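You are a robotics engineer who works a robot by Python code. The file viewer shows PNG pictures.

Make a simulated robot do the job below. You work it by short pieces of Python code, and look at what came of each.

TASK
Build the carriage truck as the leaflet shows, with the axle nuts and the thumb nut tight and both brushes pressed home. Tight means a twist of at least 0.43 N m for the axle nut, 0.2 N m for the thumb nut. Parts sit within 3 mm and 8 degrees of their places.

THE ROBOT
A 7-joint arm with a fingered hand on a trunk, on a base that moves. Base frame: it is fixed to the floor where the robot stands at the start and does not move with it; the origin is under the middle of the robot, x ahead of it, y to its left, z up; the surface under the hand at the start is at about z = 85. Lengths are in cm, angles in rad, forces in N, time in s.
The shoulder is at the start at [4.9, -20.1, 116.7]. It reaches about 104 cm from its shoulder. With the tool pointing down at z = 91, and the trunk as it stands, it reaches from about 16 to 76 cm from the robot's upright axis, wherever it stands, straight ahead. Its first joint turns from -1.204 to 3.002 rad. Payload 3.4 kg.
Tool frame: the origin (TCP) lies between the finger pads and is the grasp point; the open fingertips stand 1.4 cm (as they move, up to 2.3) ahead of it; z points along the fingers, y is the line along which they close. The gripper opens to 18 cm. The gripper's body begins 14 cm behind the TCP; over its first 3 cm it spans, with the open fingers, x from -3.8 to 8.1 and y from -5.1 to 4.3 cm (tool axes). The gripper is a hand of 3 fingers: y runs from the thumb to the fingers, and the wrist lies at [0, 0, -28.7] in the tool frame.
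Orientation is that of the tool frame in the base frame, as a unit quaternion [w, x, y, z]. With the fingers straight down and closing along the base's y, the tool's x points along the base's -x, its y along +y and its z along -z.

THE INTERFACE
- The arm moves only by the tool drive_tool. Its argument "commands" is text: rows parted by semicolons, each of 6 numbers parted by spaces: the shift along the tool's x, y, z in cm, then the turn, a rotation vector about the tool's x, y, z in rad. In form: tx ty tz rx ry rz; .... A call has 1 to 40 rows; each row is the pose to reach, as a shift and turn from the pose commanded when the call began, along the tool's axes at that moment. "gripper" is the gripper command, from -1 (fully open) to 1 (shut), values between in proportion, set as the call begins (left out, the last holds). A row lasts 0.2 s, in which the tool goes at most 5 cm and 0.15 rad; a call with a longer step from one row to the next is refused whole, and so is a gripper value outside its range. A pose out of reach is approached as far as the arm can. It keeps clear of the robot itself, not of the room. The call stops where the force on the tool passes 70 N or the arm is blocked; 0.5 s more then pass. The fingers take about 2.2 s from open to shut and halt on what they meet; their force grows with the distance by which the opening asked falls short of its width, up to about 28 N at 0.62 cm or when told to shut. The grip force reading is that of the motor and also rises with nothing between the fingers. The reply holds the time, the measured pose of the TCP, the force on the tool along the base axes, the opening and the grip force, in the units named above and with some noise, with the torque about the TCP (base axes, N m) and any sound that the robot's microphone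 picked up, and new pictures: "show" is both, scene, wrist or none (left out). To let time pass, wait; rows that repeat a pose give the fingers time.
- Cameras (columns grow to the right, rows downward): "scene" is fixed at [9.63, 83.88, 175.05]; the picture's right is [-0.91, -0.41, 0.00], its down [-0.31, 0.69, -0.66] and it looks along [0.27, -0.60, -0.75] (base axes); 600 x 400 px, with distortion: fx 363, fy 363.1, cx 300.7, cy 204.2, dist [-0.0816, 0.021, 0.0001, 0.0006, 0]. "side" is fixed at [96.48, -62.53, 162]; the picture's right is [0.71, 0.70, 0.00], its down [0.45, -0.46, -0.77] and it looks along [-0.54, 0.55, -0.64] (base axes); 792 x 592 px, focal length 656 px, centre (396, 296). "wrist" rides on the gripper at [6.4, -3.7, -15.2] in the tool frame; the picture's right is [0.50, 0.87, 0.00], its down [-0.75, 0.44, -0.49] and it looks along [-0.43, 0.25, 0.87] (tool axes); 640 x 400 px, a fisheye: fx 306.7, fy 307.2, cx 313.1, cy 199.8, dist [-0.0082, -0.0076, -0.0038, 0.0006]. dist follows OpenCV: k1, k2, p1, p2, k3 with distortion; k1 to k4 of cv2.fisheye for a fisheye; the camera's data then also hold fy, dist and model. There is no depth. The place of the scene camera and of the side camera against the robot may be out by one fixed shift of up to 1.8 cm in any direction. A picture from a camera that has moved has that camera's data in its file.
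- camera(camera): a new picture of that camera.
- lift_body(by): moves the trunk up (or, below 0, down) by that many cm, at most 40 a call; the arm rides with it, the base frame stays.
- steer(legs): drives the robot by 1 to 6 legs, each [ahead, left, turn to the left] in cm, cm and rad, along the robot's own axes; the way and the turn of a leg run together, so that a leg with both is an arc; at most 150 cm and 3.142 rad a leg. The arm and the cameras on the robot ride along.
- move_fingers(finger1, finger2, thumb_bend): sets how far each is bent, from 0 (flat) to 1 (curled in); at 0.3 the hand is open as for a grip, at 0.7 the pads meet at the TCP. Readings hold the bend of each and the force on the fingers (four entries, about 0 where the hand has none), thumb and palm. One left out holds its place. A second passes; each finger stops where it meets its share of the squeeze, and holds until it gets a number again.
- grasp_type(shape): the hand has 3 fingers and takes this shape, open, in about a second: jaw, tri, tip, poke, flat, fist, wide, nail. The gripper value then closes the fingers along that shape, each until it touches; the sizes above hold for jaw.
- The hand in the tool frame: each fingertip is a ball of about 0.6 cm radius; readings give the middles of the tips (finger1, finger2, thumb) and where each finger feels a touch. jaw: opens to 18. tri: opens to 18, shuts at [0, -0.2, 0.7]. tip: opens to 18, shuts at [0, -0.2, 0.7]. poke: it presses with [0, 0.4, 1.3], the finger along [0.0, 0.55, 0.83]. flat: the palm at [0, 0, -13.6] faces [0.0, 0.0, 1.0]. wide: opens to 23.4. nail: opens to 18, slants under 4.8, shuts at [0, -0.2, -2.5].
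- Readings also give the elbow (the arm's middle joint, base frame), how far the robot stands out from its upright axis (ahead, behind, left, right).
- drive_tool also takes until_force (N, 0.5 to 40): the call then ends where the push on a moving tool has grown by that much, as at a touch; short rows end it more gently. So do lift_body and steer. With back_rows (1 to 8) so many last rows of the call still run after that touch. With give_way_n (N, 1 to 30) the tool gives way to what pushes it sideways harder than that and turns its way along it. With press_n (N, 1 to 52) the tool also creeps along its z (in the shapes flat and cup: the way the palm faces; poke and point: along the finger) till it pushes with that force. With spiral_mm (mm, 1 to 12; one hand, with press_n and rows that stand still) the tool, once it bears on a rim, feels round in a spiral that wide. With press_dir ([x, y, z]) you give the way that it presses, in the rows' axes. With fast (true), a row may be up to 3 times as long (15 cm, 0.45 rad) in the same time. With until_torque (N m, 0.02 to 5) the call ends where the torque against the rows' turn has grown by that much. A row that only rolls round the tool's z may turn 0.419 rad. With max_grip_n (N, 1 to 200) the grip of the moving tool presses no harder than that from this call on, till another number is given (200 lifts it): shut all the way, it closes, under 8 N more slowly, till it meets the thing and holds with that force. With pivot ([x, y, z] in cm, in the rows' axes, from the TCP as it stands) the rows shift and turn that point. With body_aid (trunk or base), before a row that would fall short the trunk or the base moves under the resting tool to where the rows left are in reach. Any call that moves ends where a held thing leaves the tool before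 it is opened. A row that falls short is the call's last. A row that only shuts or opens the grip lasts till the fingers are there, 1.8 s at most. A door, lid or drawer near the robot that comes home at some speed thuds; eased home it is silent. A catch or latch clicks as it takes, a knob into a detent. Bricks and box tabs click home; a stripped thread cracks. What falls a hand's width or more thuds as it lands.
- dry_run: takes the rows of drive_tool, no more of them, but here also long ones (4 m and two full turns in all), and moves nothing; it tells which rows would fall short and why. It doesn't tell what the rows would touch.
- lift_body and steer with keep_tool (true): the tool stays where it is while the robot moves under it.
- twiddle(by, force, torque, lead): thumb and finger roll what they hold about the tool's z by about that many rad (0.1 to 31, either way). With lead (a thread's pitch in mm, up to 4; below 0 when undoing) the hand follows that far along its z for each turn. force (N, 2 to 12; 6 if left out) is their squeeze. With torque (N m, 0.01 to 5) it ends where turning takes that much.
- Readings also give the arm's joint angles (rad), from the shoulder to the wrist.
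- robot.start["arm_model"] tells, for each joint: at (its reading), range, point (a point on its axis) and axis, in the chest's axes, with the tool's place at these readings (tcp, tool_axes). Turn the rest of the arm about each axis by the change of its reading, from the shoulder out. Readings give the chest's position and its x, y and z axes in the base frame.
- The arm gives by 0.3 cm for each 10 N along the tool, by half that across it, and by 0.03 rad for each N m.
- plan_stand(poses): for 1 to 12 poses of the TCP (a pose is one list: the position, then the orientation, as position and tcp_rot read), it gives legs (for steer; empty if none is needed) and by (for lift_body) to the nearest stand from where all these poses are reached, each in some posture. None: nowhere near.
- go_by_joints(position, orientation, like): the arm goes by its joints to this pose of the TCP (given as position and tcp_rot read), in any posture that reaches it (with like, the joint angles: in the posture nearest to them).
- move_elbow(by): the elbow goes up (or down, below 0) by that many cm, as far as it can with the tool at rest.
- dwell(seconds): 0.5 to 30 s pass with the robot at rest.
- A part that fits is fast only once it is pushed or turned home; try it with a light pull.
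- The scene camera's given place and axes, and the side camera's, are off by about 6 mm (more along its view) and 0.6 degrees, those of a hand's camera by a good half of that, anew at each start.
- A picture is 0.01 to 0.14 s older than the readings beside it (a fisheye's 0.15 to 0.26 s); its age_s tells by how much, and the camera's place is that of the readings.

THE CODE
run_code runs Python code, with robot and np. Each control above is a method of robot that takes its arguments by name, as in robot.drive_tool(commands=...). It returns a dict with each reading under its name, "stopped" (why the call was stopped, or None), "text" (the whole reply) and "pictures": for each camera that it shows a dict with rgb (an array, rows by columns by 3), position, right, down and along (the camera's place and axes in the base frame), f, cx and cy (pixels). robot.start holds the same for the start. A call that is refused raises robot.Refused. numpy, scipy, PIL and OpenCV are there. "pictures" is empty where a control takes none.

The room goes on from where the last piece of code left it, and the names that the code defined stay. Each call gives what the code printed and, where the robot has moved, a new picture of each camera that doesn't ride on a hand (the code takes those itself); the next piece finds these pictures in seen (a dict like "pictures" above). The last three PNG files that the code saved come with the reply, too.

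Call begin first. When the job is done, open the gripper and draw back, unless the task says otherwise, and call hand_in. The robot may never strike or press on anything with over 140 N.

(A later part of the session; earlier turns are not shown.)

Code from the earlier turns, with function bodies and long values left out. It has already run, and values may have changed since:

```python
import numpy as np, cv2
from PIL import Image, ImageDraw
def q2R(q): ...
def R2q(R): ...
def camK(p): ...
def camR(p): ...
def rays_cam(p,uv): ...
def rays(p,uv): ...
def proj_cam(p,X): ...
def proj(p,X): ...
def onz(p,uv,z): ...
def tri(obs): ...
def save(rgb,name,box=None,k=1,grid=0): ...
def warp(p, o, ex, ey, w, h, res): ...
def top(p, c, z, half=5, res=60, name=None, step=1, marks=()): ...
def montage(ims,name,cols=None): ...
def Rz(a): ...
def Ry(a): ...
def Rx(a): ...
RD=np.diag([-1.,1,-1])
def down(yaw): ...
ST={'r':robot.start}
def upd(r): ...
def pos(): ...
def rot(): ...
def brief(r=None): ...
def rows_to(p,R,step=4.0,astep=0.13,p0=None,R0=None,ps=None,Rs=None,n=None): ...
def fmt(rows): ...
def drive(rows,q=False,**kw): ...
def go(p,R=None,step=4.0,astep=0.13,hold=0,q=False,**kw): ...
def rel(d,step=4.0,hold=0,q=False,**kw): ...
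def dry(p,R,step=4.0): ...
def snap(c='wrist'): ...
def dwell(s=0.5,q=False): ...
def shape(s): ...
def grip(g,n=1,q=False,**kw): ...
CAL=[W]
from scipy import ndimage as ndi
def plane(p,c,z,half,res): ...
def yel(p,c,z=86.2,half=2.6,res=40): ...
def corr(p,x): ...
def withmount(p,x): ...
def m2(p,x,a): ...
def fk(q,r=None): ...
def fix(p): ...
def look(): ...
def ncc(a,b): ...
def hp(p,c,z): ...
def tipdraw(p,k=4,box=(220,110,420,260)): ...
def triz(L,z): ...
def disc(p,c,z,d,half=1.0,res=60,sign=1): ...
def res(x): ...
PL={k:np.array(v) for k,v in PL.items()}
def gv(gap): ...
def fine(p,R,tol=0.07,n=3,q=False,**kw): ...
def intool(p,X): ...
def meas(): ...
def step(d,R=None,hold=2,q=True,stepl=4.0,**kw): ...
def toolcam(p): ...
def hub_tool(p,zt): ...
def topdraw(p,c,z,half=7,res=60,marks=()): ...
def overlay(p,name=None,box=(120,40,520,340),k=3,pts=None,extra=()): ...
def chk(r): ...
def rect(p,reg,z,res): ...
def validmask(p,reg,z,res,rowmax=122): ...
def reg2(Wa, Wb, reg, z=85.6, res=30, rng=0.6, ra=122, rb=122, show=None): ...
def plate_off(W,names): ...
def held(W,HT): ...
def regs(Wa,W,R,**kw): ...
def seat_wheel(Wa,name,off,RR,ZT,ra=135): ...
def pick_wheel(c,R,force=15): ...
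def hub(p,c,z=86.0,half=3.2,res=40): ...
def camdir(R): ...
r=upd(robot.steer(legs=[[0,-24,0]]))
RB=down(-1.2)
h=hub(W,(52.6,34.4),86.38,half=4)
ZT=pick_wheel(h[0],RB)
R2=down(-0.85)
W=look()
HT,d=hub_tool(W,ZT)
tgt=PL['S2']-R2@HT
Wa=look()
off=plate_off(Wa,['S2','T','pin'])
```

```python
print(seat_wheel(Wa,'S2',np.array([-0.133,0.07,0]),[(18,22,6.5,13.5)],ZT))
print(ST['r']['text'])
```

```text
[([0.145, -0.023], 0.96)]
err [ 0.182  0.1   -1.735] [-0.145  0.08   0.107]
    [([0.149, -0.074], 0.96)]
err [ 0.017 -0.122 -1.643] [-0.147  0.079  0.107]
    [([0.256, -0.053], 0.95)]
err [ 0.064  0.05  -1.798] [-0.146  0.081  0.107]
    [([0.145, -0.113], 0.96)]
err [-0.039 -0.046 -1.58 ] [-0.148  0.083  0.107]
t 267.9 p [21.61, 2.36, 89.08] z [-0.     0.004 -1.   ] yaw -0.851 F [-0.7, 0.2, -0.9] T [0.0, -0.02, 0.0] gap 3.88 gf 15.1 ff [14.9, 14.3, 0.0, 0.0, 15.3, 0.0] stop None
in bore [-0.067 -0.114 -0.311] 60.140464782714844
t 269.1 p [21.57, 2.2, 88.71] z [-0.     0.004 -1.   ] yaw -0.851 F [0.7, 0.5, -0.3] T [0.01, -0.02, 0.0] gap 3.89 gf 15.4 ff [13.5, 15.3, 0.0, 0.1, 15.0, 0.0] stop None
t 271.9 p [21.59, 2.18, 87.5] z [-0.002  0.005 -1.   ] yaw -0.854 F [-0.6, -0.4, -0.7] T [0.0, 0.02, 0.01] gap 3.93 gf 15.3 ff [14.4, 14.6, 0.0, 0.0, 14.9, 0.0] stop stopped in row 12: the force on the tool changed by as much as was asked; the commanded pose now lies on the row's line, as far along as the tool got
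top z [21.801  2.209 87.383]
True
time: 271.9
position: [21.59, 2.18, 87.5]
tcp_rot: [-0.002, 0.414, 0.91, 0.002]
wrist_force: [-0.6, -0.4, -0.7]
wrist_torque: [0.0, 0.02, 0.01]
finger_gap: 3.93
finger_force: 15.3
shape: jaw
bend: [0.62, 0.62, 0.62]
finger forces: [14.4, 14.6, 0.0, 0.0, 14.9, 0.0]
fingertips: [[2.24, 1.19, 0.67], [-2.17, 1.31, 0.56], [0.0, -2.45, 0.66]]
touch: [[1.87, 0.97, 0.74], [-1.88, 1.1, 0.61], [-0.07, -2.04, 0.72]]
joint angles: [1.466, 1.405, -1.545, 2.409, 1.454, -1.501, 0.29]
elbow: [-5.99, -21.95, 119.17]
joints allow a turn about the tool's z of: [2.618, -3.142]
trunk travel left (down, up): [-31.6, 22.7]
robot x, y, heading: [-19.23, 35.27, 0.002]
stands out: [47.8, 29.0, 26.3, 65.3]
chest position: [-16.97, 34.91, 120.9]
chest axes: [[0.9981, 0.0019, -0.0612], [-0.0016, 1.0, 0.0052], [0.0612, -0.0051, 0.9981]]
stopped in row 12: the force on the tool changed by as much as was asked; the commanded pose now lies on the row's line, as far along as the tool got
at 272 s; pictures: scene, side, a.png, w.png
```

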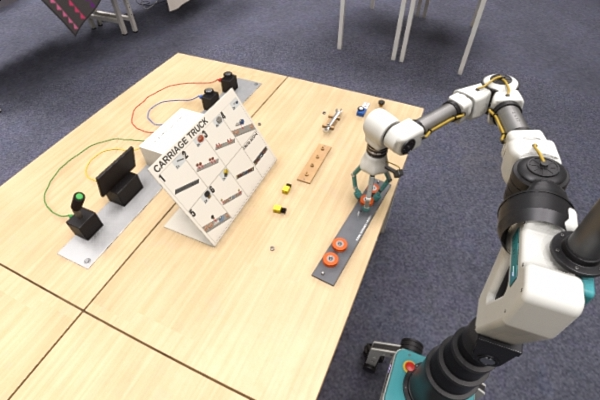

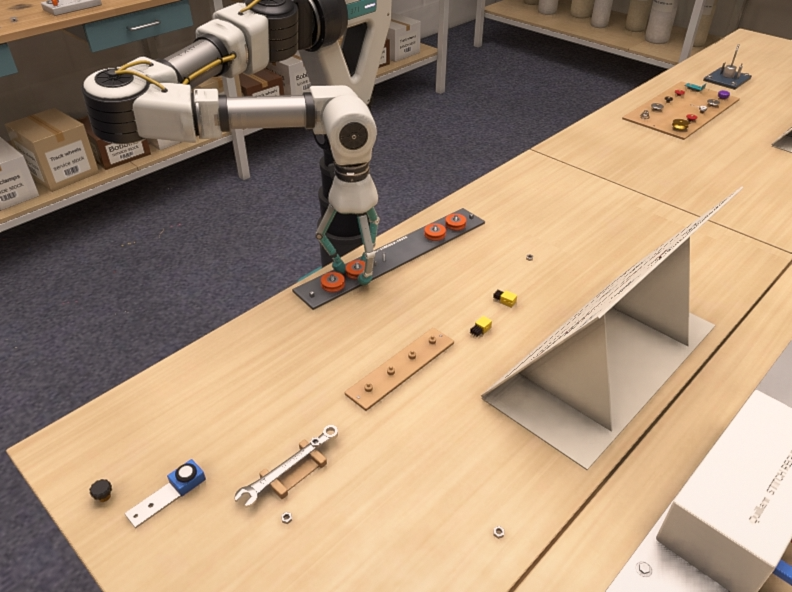

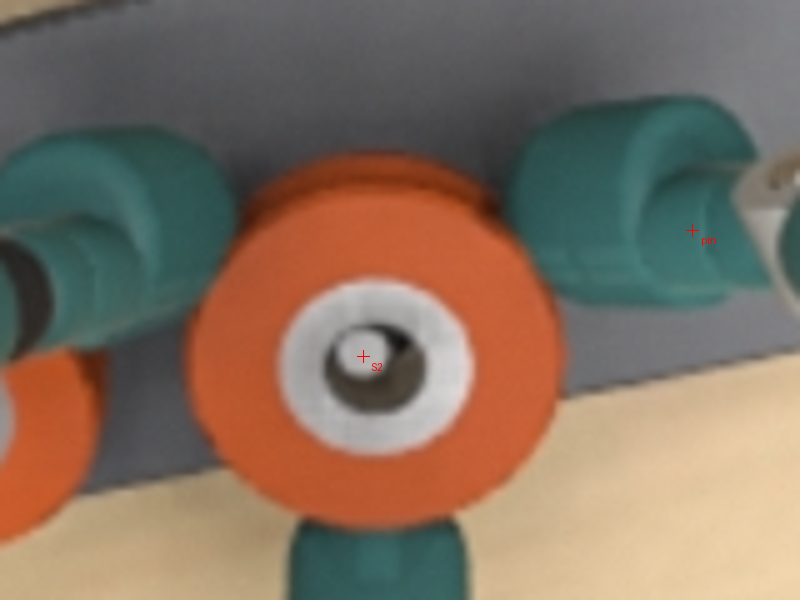

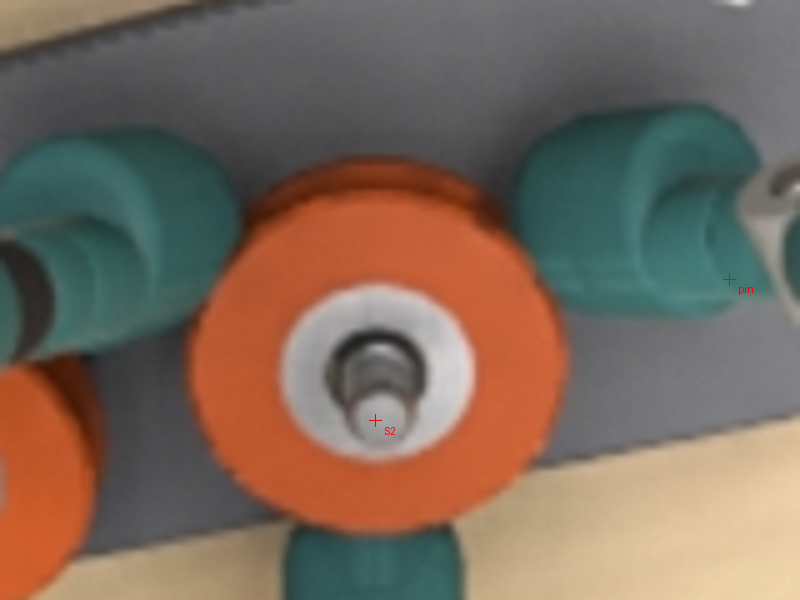

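```python
grip(gv(5.0)); step([0,0,7],stepl=1.5,q=False)
go([38,28,97],down(-0.63),hold=2)
r=shape('nail'); print(r['text'])
ims=[]
for g in [0,0.4,0.55,0.7,0.8,0.9]:
    r=grip(g,q=True); r=dwell(0.5,q=True); print(g,r['finger_gap'],r['bend'],r['fingertips'])
    W=look(); ims.append(tipdraw(W,2,(160,60,480,340)))
montage(ims,'m.png',3)
```

```text
t 273.3 p [21.59, 2.18, 87.46] z [-0.004  0.006 -1.   ] yaw -0.851 F [0.6, -0.1, 0.1] T [-0.03, 0.01, 0.03] gap 4.88 gf 0.0 ff [0.1, 0.0, 0.0, 0.0, 0.1, 0.0] stop None
t 274.9 p [21.54, 2.18, 94.47] z [-0.004  0.006 -1.   ] yaw -0.851 F [0.0, -0.4, -0.5] T [0.02, 0.02, -0.01] gap 4.91 gf 0.1 ff [0.1, 0.1, 0.1, 0.0, 0.1, 0.0] stop None
t 277.0 p [38.07, 28.18, 96.69] z [ 0.004 -0.008 -1.   ] yaw -0.635 F [0.9, 0.5, -0.3] T [-0.01, 0.03, 0.02] gap 4.91 gf 0.0 ff [0.1, 0.0, 0.0, 0.1, 0.0, 0.0] stop None
t 277.9 p [38.09, 28.13, 96.65] z [ 0.005 -0.004 -1.   ] yaw -0.635 F [0.3, 0.3, -0.2] T [-0.01, 0.02, 0.02] gap 17.93 gf 0.0 ff [0.1, 0.0, 0.0, 0.0, 0.1, 0.0] stop None
time: 277.9
position: [38.09, 28.13, 96.65]
tcp_rot: [0.003, 0.312, 0.95, -0.001]
wrist_force: [0.3, 0.3, -0.2]
wrist_torque: [-0.01, 0.02, 0.02]
finger_gap: 17.93
finger_force: 0.0
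shape: nail
bend: [0.3, 0.3, 0.3]
finger forces: [0.1, 0.0, 0.0, 0.0, 0.1, 0.0]
fingertips: [[8.29, 4.76, 0.79], [-8.32, 4.8, 0.82], [0.04, -9.63, 0.75]]
joint angles: [1.632, 0.576, -1.45, 1.88, 1.6, -1.689, 0.37]
elbow: [18.49, -2.97, 121.54]
trunk travel left (down, up): [-31.6, 22.7]
robot x, y, heading: [-19.14, 35.51, -0.003]
stands out: [67.3, 28.9, 26.3, 45.7]
chest position: [-16.85, 34.93, 121.13]
chest axes: [[0.9981, 0.0018, -0.0614], [-0.0016, 1.0, 0.0036], [0.0614, -0.0035, 0.9981]]
0 8.99 [0.5, 0.5, 0.5] [[4.38, 2.57, 0.81], [-4.47, 2.6, 0.78], [0.0, -5.12, 0.64]]
0.4 5.39 [0.61, 0.61, 0.48] [[2.81, 1.74, -1.68], [-2.91, 1.62, -1.71], [-0.04, -3.44, -1.67]]
0.55 3.97 [0.66, 0.66, 0.48] [[2.34, 1.3, -2.31], [-2.32, 1.36, -2.56], [0.04, -2.64, -2.36]]
0.7 2.75 [0.7, 0.7, 0.48] [[1.68, 0.99, -2.54], [-1.68, 1.02, -2.49], [0.01, -2.03, -2.52]]
0.8 1.74 [0.71, 0.72, 0.48] [[1.26, 0.76, -2.56], [-1.26, 0.64, -2.43], [0.03, -1.5, -2.49]]
0.9 0.8 [0.73, 0.73, 0.48] [[0.88, 0.48, -2.51], [-0.92, 0.59, -2.53], [0.03, -1.09, -2.52]]
at 289 s; pictures: scene, side, m.png
```

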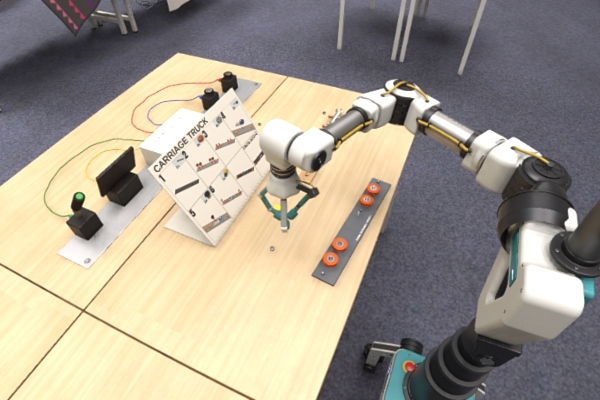

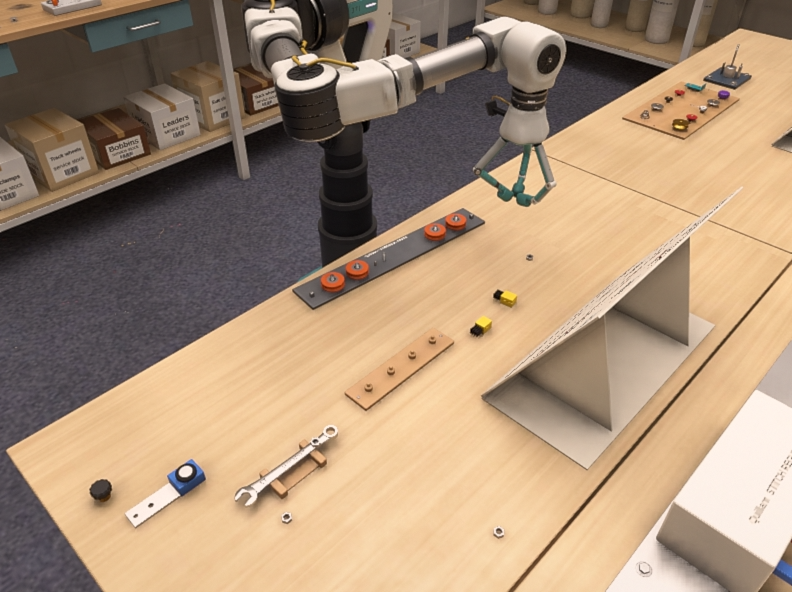

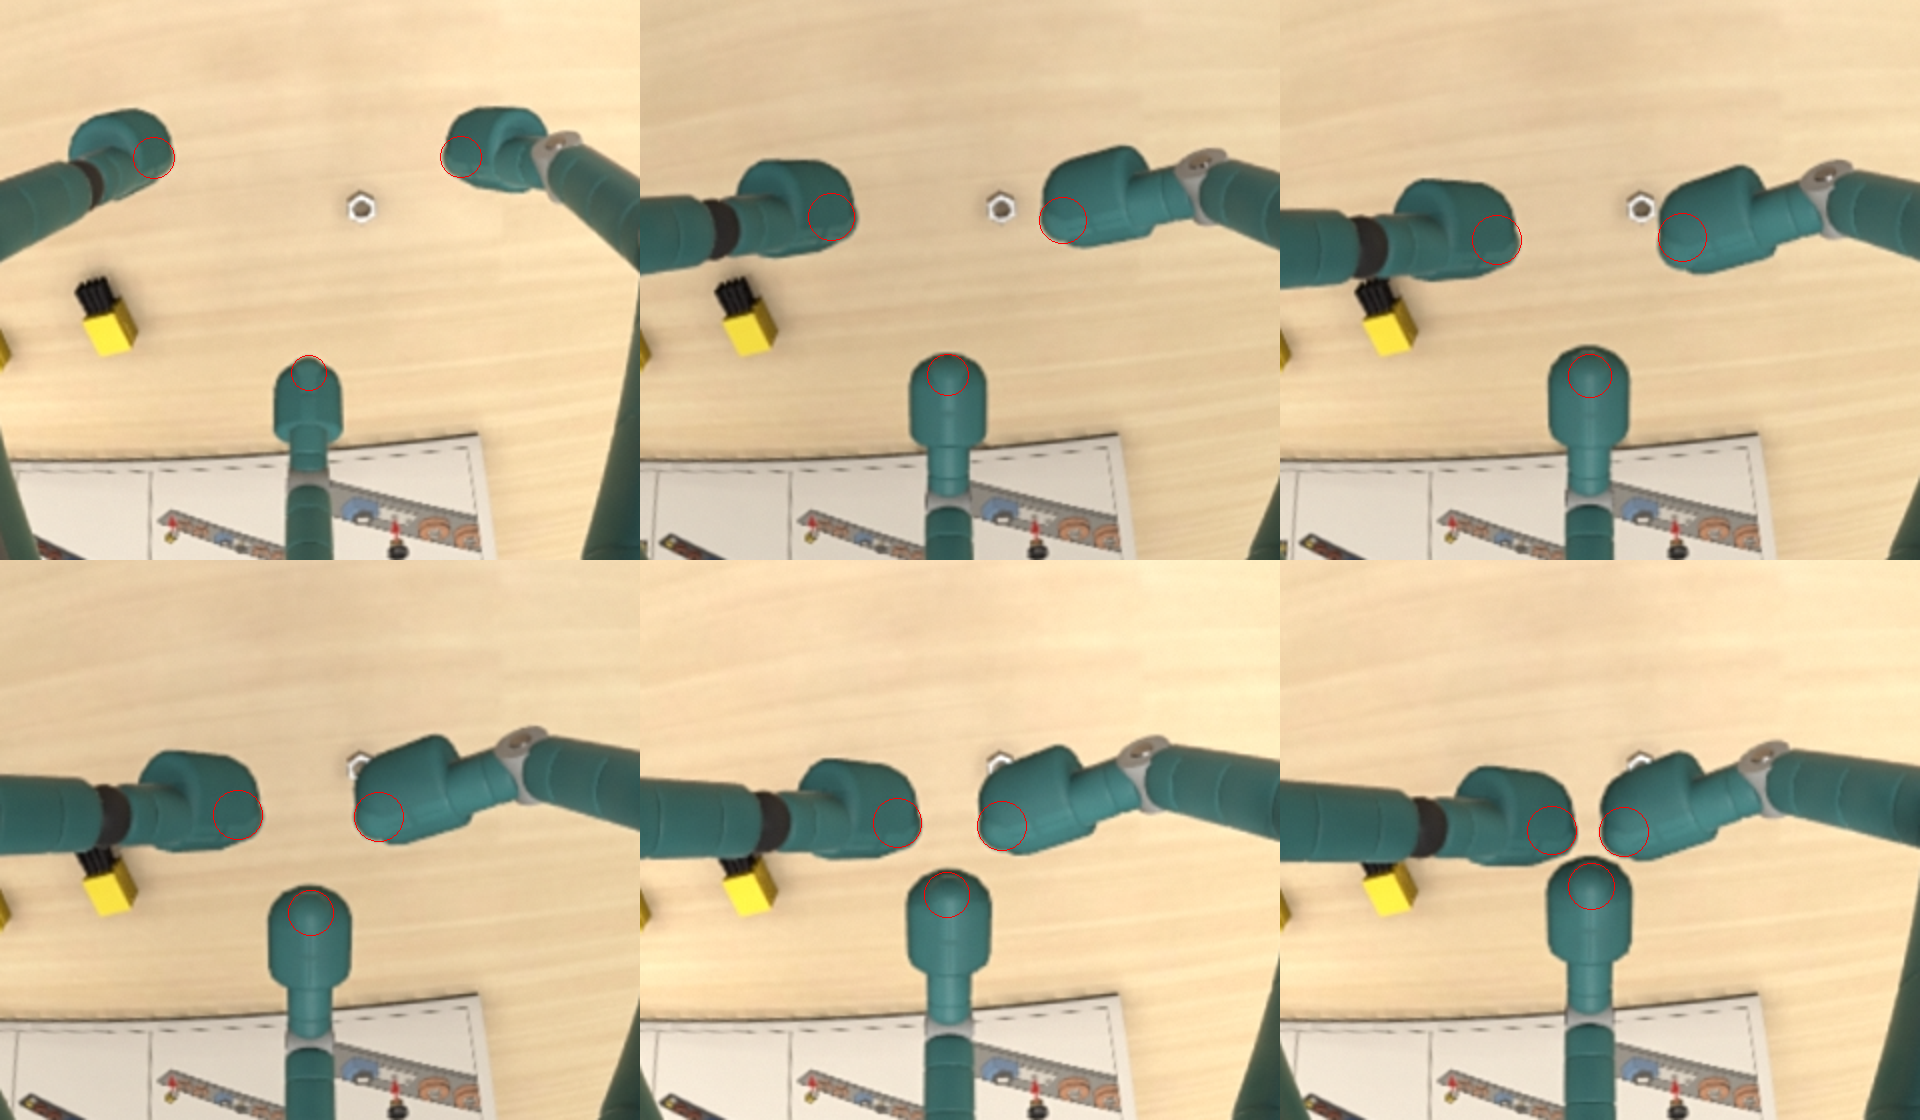

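```python
def hexpts(c,ang,af,n=7):
    P=[];N=[]
    for k in range(6):
        a=ang+k*np.pi/3; nn=np.array([np.cos(a),np.sin(a)]); t=np.array([-nn[1],nn[0]])
        for s_ in np.linspace(-0.8,0.8,n):
            P.append(c+nn*af/2+t*s_*af/2*0.577); N.append(nn)
    return np.array(P),np.array(N)
def hexfit(p,c,z,af=1.3,hole=0.72,half=0.4,res=60,wh=0.6,show=False,angs=None):
    H=half+af; c=np.array(c[:2],float)
    a=plane(p,c,z,H,res).astype(np.float32)
    a=np.log(a+30)
    gx=np.stack([ndi.gaussian_filter(a[...,k],2,order=(1,0)) for k in range(3)],-1)*-1
    gy=np.stack([ndi.gaussian_filter(a[...,k],2,order=(0,1)) for k in range(3)],-1)*-1
    th=np.linspace(0,2*np.pi,30,endpoint=False); NC=np.c_[np.cos(th),np.sin(th)]
    o=np.arange(-half,half+1e-6,1/res); OX,OY=np.meshgrid(o,o,indexing='ij')
    def sc(P,N):
        I=np.clip(np.rint((H-(OX[...,None]+P[:,0]))*res).astype(int),0,a.shape[0]-1); J=np.clip(np.rint((H-(OY[...,None]+P[:,1]))*res).astype(int),0,a.shape[1]-1)
        g=gx[I,J]*N[:,0,None]+gy[I,J]*N[:,1,None]
        return np.sqrt(np.linalg.norm(g,axis=-1)).mean(-1)
    sh=sc(NC*hole/2,NC) if wh else 0
    best=None
    for ang in (np.radians(np.arange(0,60,2)) if angs is None else angs):
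        P,N=hexpts(np.zeros(2),ang,af); S=sc(P,N)+wh*sh
        i,j=np.unravel_index(np.argmax(S),S.shape)
        if best is None or S[i,j]>best[0]: best=(S[i,j],c+[o[i],o[j]],ang)
    return np.r_[best[1],z],float(best[2]),float(best[0])
def hexdraw(p,c,ang,af=1.3,half=1.6,res=130,hole=0.72,marks=()):
    im=top(p,c,c[2],half=half,res=res,step=0,marks=marks); d=ImageDraw.Draw(im)
    for k in range(6):
        a=ang+np.pi/6+k*np.pi/3; X=(half-np.sin(a)*af*0.577)*res; Y=(half-np.cos(a)*af*0.577)*res
        d.ellipse([X-2,Y-2,X+2,Y+2],fill=(255,0,0))
    for a in np.linspace(0,2*np.pi,12,endpoint=False):
        X=(half-np.sin(a)*hole/2)*res; Y=(half-np.cos(a)*hole/2)*res; d.ellipse([X-1,Y-1,X+1,Y+1],fill=(0,255,0))
    return im
grip(0.55,q=True)
N1=np.array([42.1,30.5,85.65])
go([42.1,30.5,88.5],down(-0.63),hold=2); W=look()
c,a,sc=hexfit(W,N1,85.65,half=0.6); print(c,np.degrees(a),sc)
c2,a2,sc=hexfit(fix(CAL[9]),N1,85.65,half=0.6); print(c2,np.degrees(a2),sc)
montage([hexdraw(W,c,a),hexdraw(fix(CAL[9]),c2,a2),save(W['rgb'],None,(210,100,420,310),2)],'m.png')
```

```text
t 290.8 p [41.99, 30.52, 88.74] z [-0.003  0.005 -1.   ] yaw -0.626 F [0.1, 0.9, 1.0] T [0.01, 0.02, -0.02] gap 4.01 gf 0.1 ff [0.1, 0.0, 0.0, 0.0, 0.0, 0.1] stop None
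[41.917 30.383 85.65 ] 29.999999999999996 0.4706251391712597
[41.783 30.3   85.65 ] 32.0 0.4258402021209622
at 291 s; pictures: scene, side, m.png
```

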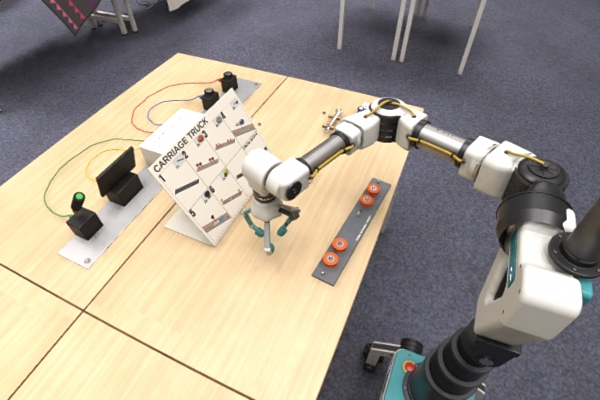

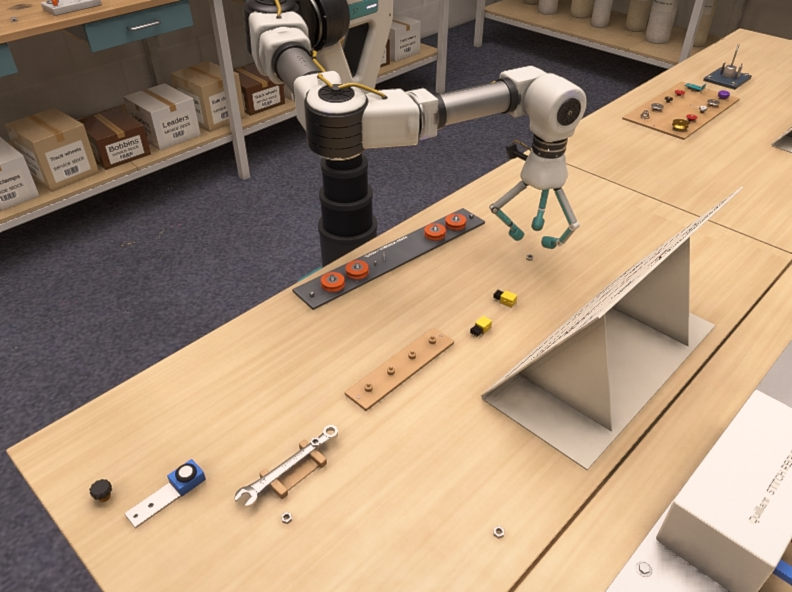

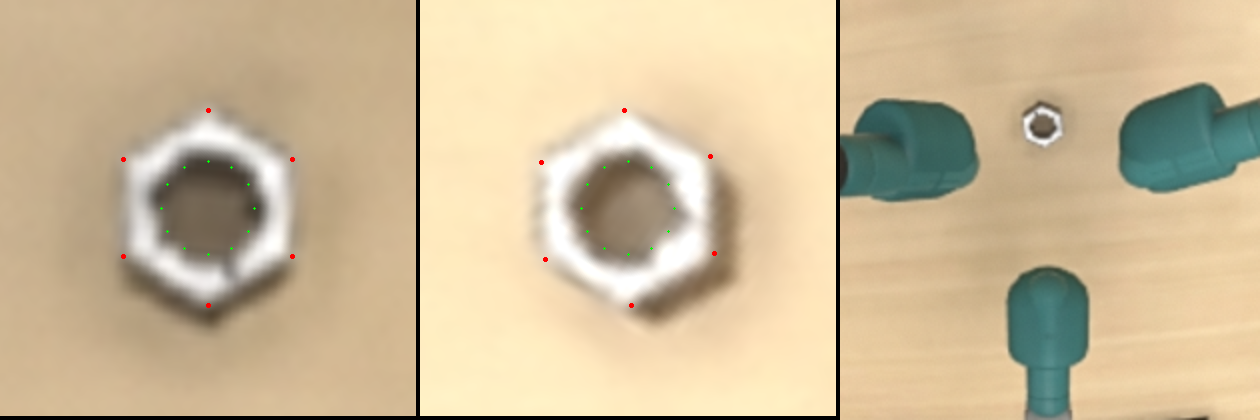

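```python
import functools
hexfit=functools.partial(hexfit,hole=0.84); hexdraw=functools.partial(hexdraw,hole=0.84)
Rn=down(np.radians(31-30-60))
go([41.9,30.4,85.6],Rn,hold=2,gripper=0.73)
W=look(); c,a,sc=hexfit(W,c,85.65); print(c,np.degrees(a),sc)
d=c-W['TP']; d[2]=84.2-W['TP'][2]; step(d,Rn,until_force=2,q=False)
W=look(); c,a,sc=hexfit(W,c,85.65); print(c,np.degrees(a),sc,intool(W,c))
d=c-W['TP']; d[2]=0; step(d)
W=look(); c,a,sc=hexfit(W,c,85.65); print(c,np.degrees(a),sc,intool(W,c))
r=step([0,0,-1.3],stepl=0.1,until_force=2.5,q=False); print(r['text'])
W=look(); c,a,sc=hexfit(W,c,85.65); print(c,np.degrees(a),sc,intool(W,c))
montage([hexdraw(W,c,a,half=2.5,res=120),save(W['rgb'],None,(238,135,388,285),4)],'m.png')
```

```text
t 292.1 p [41.89, 30.29, 85.59] z [-0.001 -0.006 -1.   ] yaw -1.027 F [0.3, 0.0, -0.4] T [-0.02, -0.03, 0.0] gap 2.43 gf 0.1 ff [0.0, 0.0, 0.1, 0.1, 0.1, 0.0] stop None
[41.817 30.267 85.65 ] 32.0 0.42558439651819463
t 293.2 p [41.81, 30.35, 84.19] z [ 0.  0. -1.] yaw -1.033 F [0.3, -0.6, 0.2] T [0.0, 0.0, 0.0] gap 2.43 gf 0.0 ff [0.0, 0.1, 0.0, 0.0, 0.0, 0.0] stop None
[41.767 30.233 85.65 ] 34.0 0.40708624929049997 [-0.024 -0.097 -1.486]
[41.783 30.233 85.65 ] 26.0 0.38234203624499197 [-0.043 -0.064 -1.492]
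t 297.1 p [41.74, 30.42, 83.26] z [-0.003 -0.001 -1.   ] yaw -1.033 F [0.0, -0.5, 1.9] T [-0.01, 0.01, -0.03] gap 2.44 gf 0.0 ff [0.1, 0.0, 0.1, 0.1, 1.8, 0.0] stop stopped in row 14: the force on the tool changed by as much as was asked; the commanded pose now lies on the row's line, as far along as the tool got
time: 297.1
position: [41.74, 30.42, 83.26]
tcp_rot: [-0.001, 0.494, 0.87, -0.001]
wrist_force: [0.0, -0.5, 1.9]
wrist_torque: [-0.01, 0.01, -0.03]
finger_gap: 2.44
finger_force: 0.0
shape: nail
bend: [0.7, 0.7, 0.48]
finger forces: [0.1, 0.0, 0.1, 0.1, 1.8, 0.0]
fingertips: [[1.52, 0.93, -2.49], [-1.6, 0.97, -2.45], [-0.02, -1.73, -2.47]]
touch: [-, -, [0.0, -1.83, -1.78]]
joint angles: [1.459, 0.473, -1.566, 1.684, 1.407, -1.515, 0.681]
elbow: [19.83, 0.53, 114.68]
joints allow a turn about the tool's z of: [2.269, -3.665]
trunk travel left (down, up): [-31.5, 22.7]
robot x, y, heading: [-19.15, 35.51, -0.003]
stands out: [69.1, 28.9, 26.3, 41.8]
chest position: [-16.84, 34.96, 120.82]
chest axes: [[0.998, 0.0018, -0.0632], [-0.0016, 1.0, 0.0031], [0.0632, -0.003, 0.998]]
stopped in row 14: the force on the tool changed by as much as was asked; the commanded pose now lies on the row's line, as far along as the tool got
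[41.817 30.283 85.65 ] 26.0 0.3831832947237922 [-0.115 -0.009 -2.445]
at 297 s; pictures: scene, side, m.png
```

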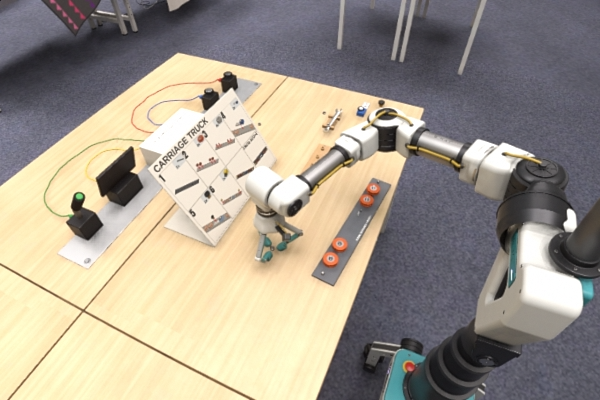

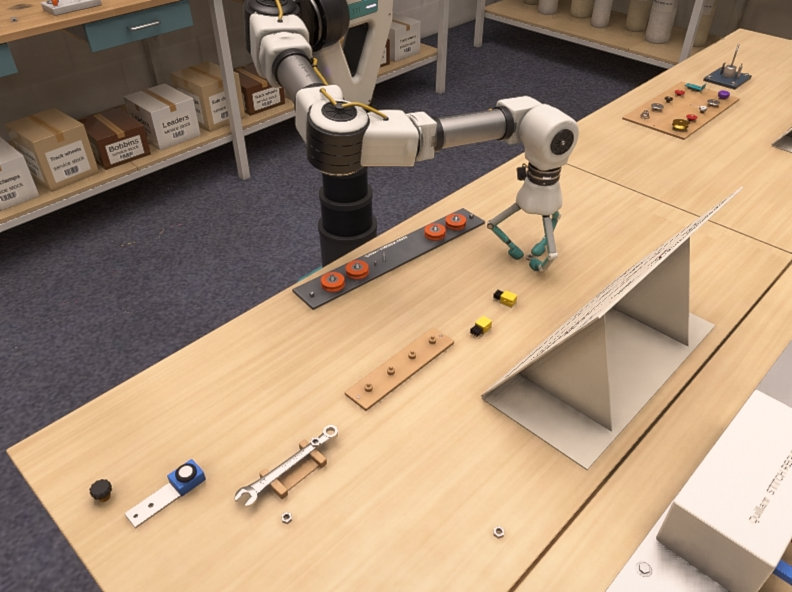

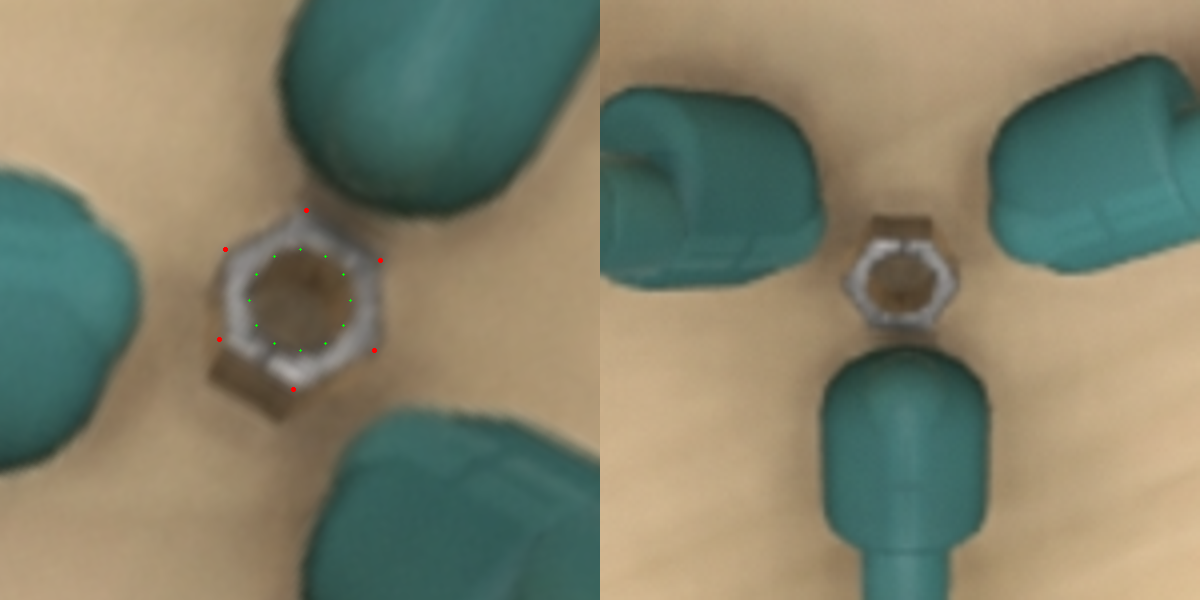

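```python
r=drive([np.zeros(6)]*2,press_n=3)
r=drive([np.zeros(6)]*3,gripper=1,max_grip_n=5,press_n=3); print(r['text'])
W=look(); c,a,sc=hexfit(W,c,85.65); print(c,np.degrees(a),sc,intool(W,c)); im1=save(W['rgb'],None,(263,160,363,260),6)
r=step([0,0,0.8],stepl=0.8,q=False); print(r['text'])
W=look(); 
montage([im1,save(W['rgb'],None,(263,160,363,260),6)],'m.png')
```

```text
t 297.9 p [41.71, 30.39, 83.26] z [ 0.  0. -1.] yaw -1.033 F [0.9, 0.8, 1.9] T [-0.03, 0.08, 0.01] gap 2.39 gf 0.1 ff [0.1, 0.0, 0.0, 0.0, 2.6, 0.0] stop None
t 299.2 p [41.72, 30.37, 83.15] z [ 0.  0. -1.] yaw -1.033 F [-0.4, -0.5, 0.8] T [-0.02, 0.03, 0.01] gap 1.04 gf 4.4 ff [4.2, 4.2, 0.0, 0.1, 4.6, 0.1] stop None
time: 299.2
position: [41.72, 30.37, 83.15]
tcp_rot: [0.0, 0.494, 0.87, 0.0]
wrist_force: [-0.4, -0.5, 0.8]
mean force: [-0.4, -0.62, 2.21]
wrist_torque: [-0.02, 0.03, 0.01]
finger_gap: 1.04
finger_force: 4.4
shape: nail
bend: [0.73, 0.73, 0.48]
finger forces: [4.2, 4.2, 0.0, 0.1, 4.6, 0.1]
fingertips: [[0.99, 0.57, -2.53], [-1.01, 0.69, -2.45], [0.02, -0.92, -2.52]]
touch: [[0.54, 0.29, -2.53], [-0.57, 0.33, -2.49], [-0.02, -0.61, -2.38]]
joint angles: [1.457, 0.475, -1.567, 1.688, 1.405, -1.513, 0.682]
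elbow: [20.26, 0.31, 114.77]
joints allow a turn about the tool's z of: [2.269, -3.665]
trunk travel left (down, up): [-31.5, 22.7]
robot x, y, heading: [-19.14, 35.51, -0.003]
stands out: [68.6, 28.9, 26.3, 41.8]
chest position: [-16.83, 34.95, 120.82]
chest axes: [[0.998, 0.0018, -0.0632], [-0.0016, 1.0, 0.0032], [0.0632, -0.003, 0.998]]
[41.833 30.35  85.65 ] 28.0 0.3496428852631247 [-0.013  0.082 -2.502]
t 300.1 p [41.68, 30.39, 83.71] z [ 0.  0. -1.] yaw -1.033 F [0.1, 0.1, 0.1] T [0.03, 0.0, 0.0] gap 1.03 gf 5.6 ff [3.8, 3.9, 0.0, 0.1, 3.6, 0.1] stop None
time: 300.1
position: [41.68, 30.39, 83.71]
tcp_rot: [0.0, 0.494, 0.87, 0.0]
wrist_force: [0.1, 0.1, 0.1]
mean force: [0.0, 0.26, -0.04]
wrist_torque: [0.03, 0.0, 0.0]
finger_gap: 1.03
finger_force: 5.6
shape: nail
bend: [0.73, 0.73, 0.48]
finger forces: [3.8, 3.9, 0.0, 0.1, 3.6, 0.1]
fingertips: [[0.99, 0.57, -2.53], [-1.01, 0.69, -2.45], [0.02, -0.92, -2.52]]
touch: [[0.59, 0.3, -2.4], [-0.57, 0.47, -2.6], [-0.08, -0.59, -2.43]]
joint angles: [1.464, 0.478, -1.56, 1.696, 1.412, -1.522, 0.686]
elbow: [20.17, 0.68, 114.99]
joints allow a turn about the tool's z of: [2.269, -3.665]
trunk travel left (down, up): [-31.5, 22.7]
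robot x, y, heading: [-19.14, 35.51, -0.003]
stands out: [68.6, 28.9, 26.3, 42.0]
chest position: [-16.79, 34.95, 120.82]
chest axes: [[0.998, 0.0018, -0.0635], [-0.0016, 1.0, 0.0031], [0.0635, -0.003, 0.998]]
at 300 s; pictures: scene, side, m.png
```

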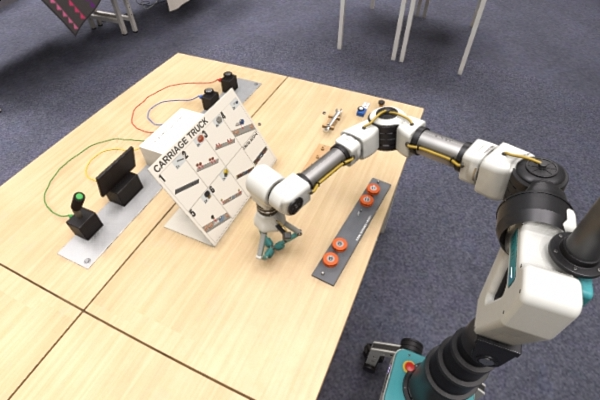

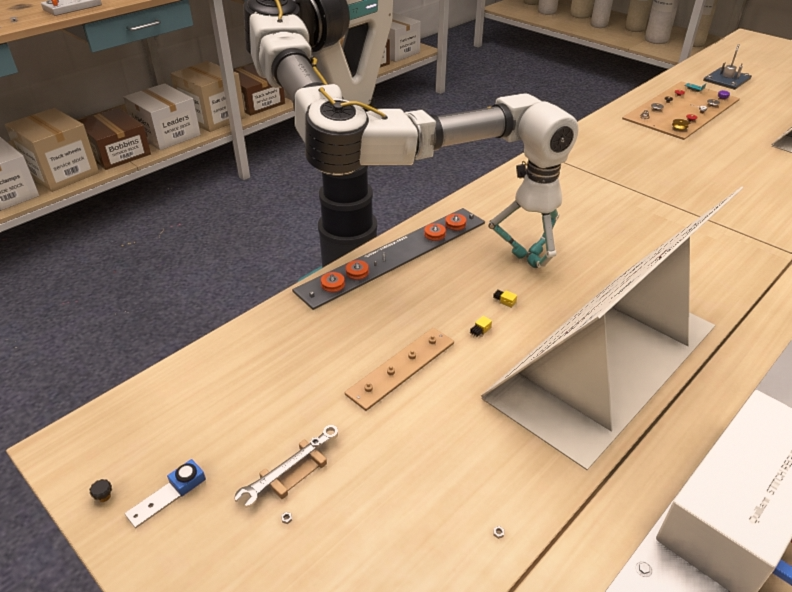

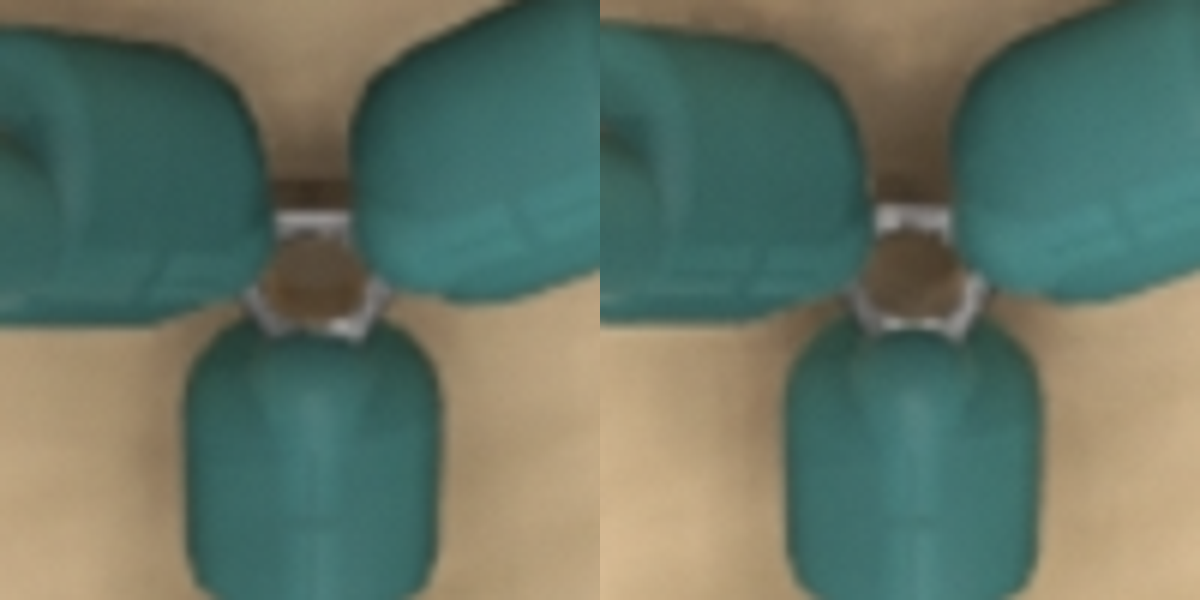

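```python
def zoom(W,k=6,box=(263,160,363,260)): return save(W['rgb'],None,box,k)
ims=[zoom(W,4)]
def nut_tool(W,zt,**kw):
    c,a,sc=hexfit(toolcam(W),(0,0),-zt,half=0.3,**kw); return RD@c,a,sc
print(nut_tool(W,-2.45))
dwell(3); W=look(); ims.append(zoom(W,4)); print(nut_tool(W,-2.45))
chk(step([-4,-1,0.3],stepl=1,q=False)); W=look(); ims.append(zoom(W,4)); print(nut_tool(W,-2.45))
chk(step([-4,-1,0],stepl=1,q=False)); W=look(); ims.append(zoom(W,4)); print(nut_tool(W,-2.45)); print(ST['r']['touch'])
montage(ims,'m.png')
```

```text
(array([-0.017,  0.067, -2.45 ]), 0.4537856055185257, 0.3528221479005193)
t 303.1 p [41.68, 30.3, 83.91] z [ 0.  0. -1.] yaw -1.033 F [-0.3, 0.2, 1.9] T [0.01, 0.02, 0.01] gap 0.0 gf 4.7 ff [0.0, 0.0, 0.1, 0.0, 0.1, 0.0] stop None
(array([-0.25, -0.3 , -2.45]), 0.9773843811168246, 0.16978079291599385)
t 303.8 p [41.67, 30.25, 83.7] z [ 0.  0. -1.] yaw -1.033 F [0.9, 0.2, 0.8] T [-0.01, -0.01, 0.0] gap 0.0 gf 4.6 ff [0.1, 0.1, 0.0, 0.0, 0.1, 0.1] stop stopped in row 1: the held thing left the tool; the commanded pose is now the measured one
Traceback (most recent call last):
  File "code44", line 8, in <module>
    chk(step([-4,-1,0.3],stepl=1,q=False)); W=look(); ims.append(zoom(W,4)); print(nut_tool(W,-2.45))
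    ~~~^^^^^^^^^^^^^^^^^^^^^^^^^^^^^^^^^^^
  File "code25", line 3, in chk
    if r['stopped']: raise RuntimeError(r['stopped'])
                     ^^^^^^^^^^^^^^^^^^^^^^^^^^^^^^^^
RuntimeError: stopped in row 1: the held thing left the tool; the commanded pose is now the measured one
at 304 s; pictures: scene, side
```

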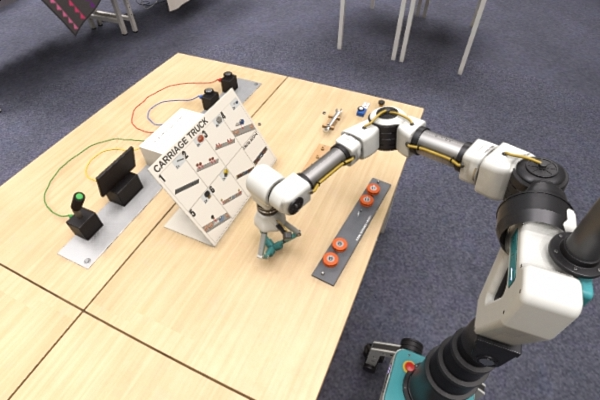

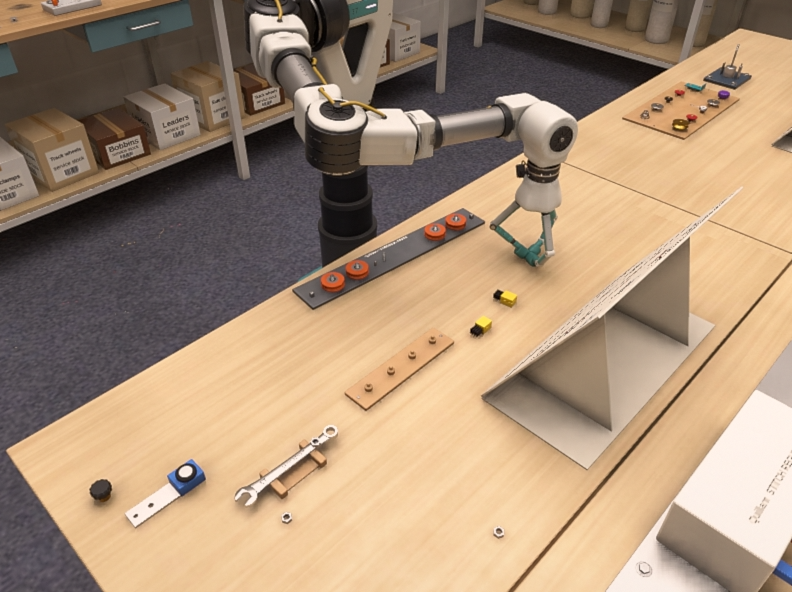

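```python
step([0,0,1.0],q=False); grip(0.73,max_grip_n=200)
W=look(); c,a,sc=hexfit(W,[41.8,30.35],85.65,half=0.7); print(c,np.degrees(a),sc,intool(W,c))
montage([hexdraw(W,c,a,half=2.5,res=120),save(W['rgb'],None,(238,135,388,285),4)],'m.png')
```

```text
t 304.4 p [41.7, 30.4, 84.81] z [ 0.  0. -1.] yaw -1.033 F [0.3, 0.8, 0.3] T [-0.01, 0.01, 0.01] gap 0.0 gf 5.1 ff [0.0, 0.0, 0.1, 0.0, 0.0, 0.0] stop None
t 305.4 p [41.71, 30.4, 84.82] z [ 0.  0. -1.] yaw -1.033 F [0.7, 0.2, 0.2] T [0.0, -0.01, -0.03] gap 2.34 gf 0.1 ff [0.0, 0.0, 0.0, 0.1, 0.0, 0.0] stop None
[41.467 30.133 85.65 ] 34.0 0.4662235048392017 [-0.053 -0.333 -0.871]
at 305 s; pictures: scene, side, m.png
```

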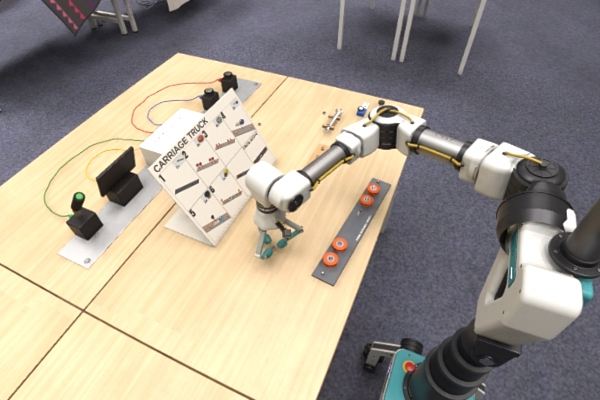

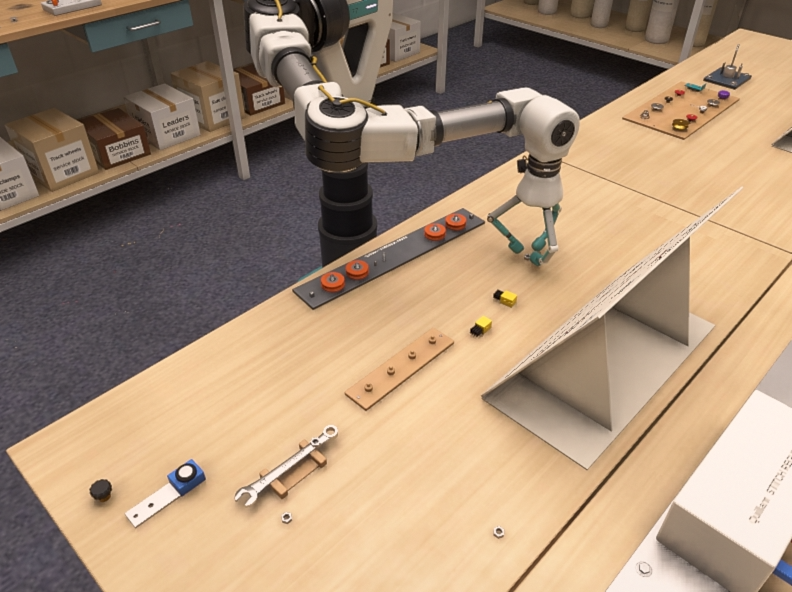

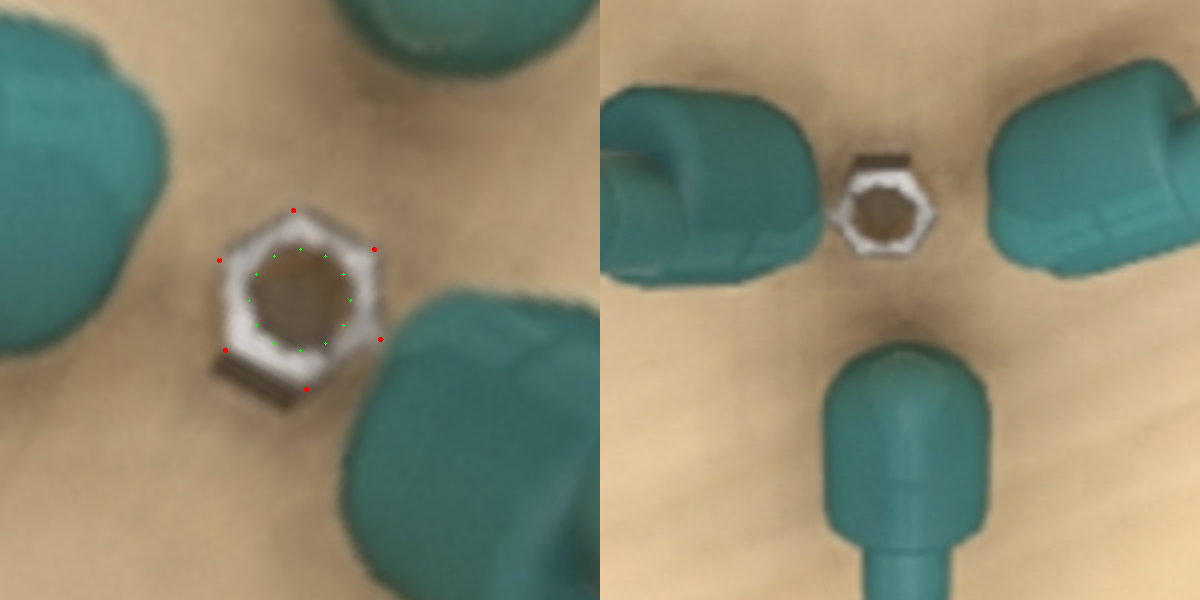

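```python
def center_nut(c,R,zt_list=(84.2,83.5),ztop=85.65):
    for z in zt_list:
        W=look(); c,a,sc=hexfit(W,c,ztop,half=0.5)
        d=c-W['TP']; d[2]=z+ztop-85.65-W['TP'][2]; step(d,R,until_force=2)
    for it in range(3):
        W=look(); c,a,sc=hexfit(W,c,ztop); e=c-W['TP']; print(' nut',intool(W,c),round(np.degrees(a)),round(sc,2))
        if np.hypot(*e[:2])<0.06: break
        e[2]=0; step(e)
    return c,a
Rn=down(np.radians(34-90))
c,a=center_nut(c,Rn)
grip(0.79,q=True)
for f in [2,5,9,14]:
    r=drive([np.zeros(6)]*6,press_n=f,q=True)
    W=look(); c,a,sc=hexfit(W,c,85.65)
    print(f,r['position'],r['mean force'],r['finger forces'],r['fingertips'],r.get('touch'),fk(r['joint angles'])[0],intool(W,c))
```

```text
nut [-0.021 -0.01  -2.227] 40 0.42
2 [41.52, 30.01, 83.2] [0.05, -0.04, 1.14] [0.0, 0.2, 0.0, 0.1, 3.0, 0.1] [[1.31, 0.74, -2.45], [-1.37, 0.78, -2.34], [0.02, -1.49, -2.45]] [None, None, [-0.08, -1.4, -1.75]] [41.246 30.204 83.446] [-0.045 -0.006 -2.462]
5 [41.53, 30.01, 83.19] [0.2, 0.46, 4.05] [0.0, 0.1, 0.1, 0.0, 5.4, 0.0] [[1.31, 0.74, -2.45], [-1.3, 0.84, -2.4], [0.02, -1.49, -2.45]] [None, None, [0.13, -1.4, -1.84]] [41.274 30.165 83.455] [-0.011  0.028 -2.471]
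9 [41.53, 30.01, 83.2] [-0.07, 0.06, 8.09] [0.1, 0.0, 0.0, 0.0, 8.4, 0.0] [[1.31, 0.74, -2.45], [-1.3, 0.84, -2.4], [0.02, -1.49, -2.45]] [None, None, [0.07, -1.48, -1.83]] [41.244 30.096 83.534] [ 0.002  0.033 -2.461]
14 [41.55, 30.02, 83.21] [-1.08, -0.93, 12.61] [0.0, 0.1, 0.0, 0.0, 14.1, 0.0] [[1.31, 0.74, -2.45], [-1.3, 0.84, -2.4], [0.01, -1.58, -2.5]] [None, None, [0.14, -1.52, -1.85]] [41.194 30.203 83.486] [-0.023 -0.066 -2.453]
at 314 s; pictures: scene, side
```

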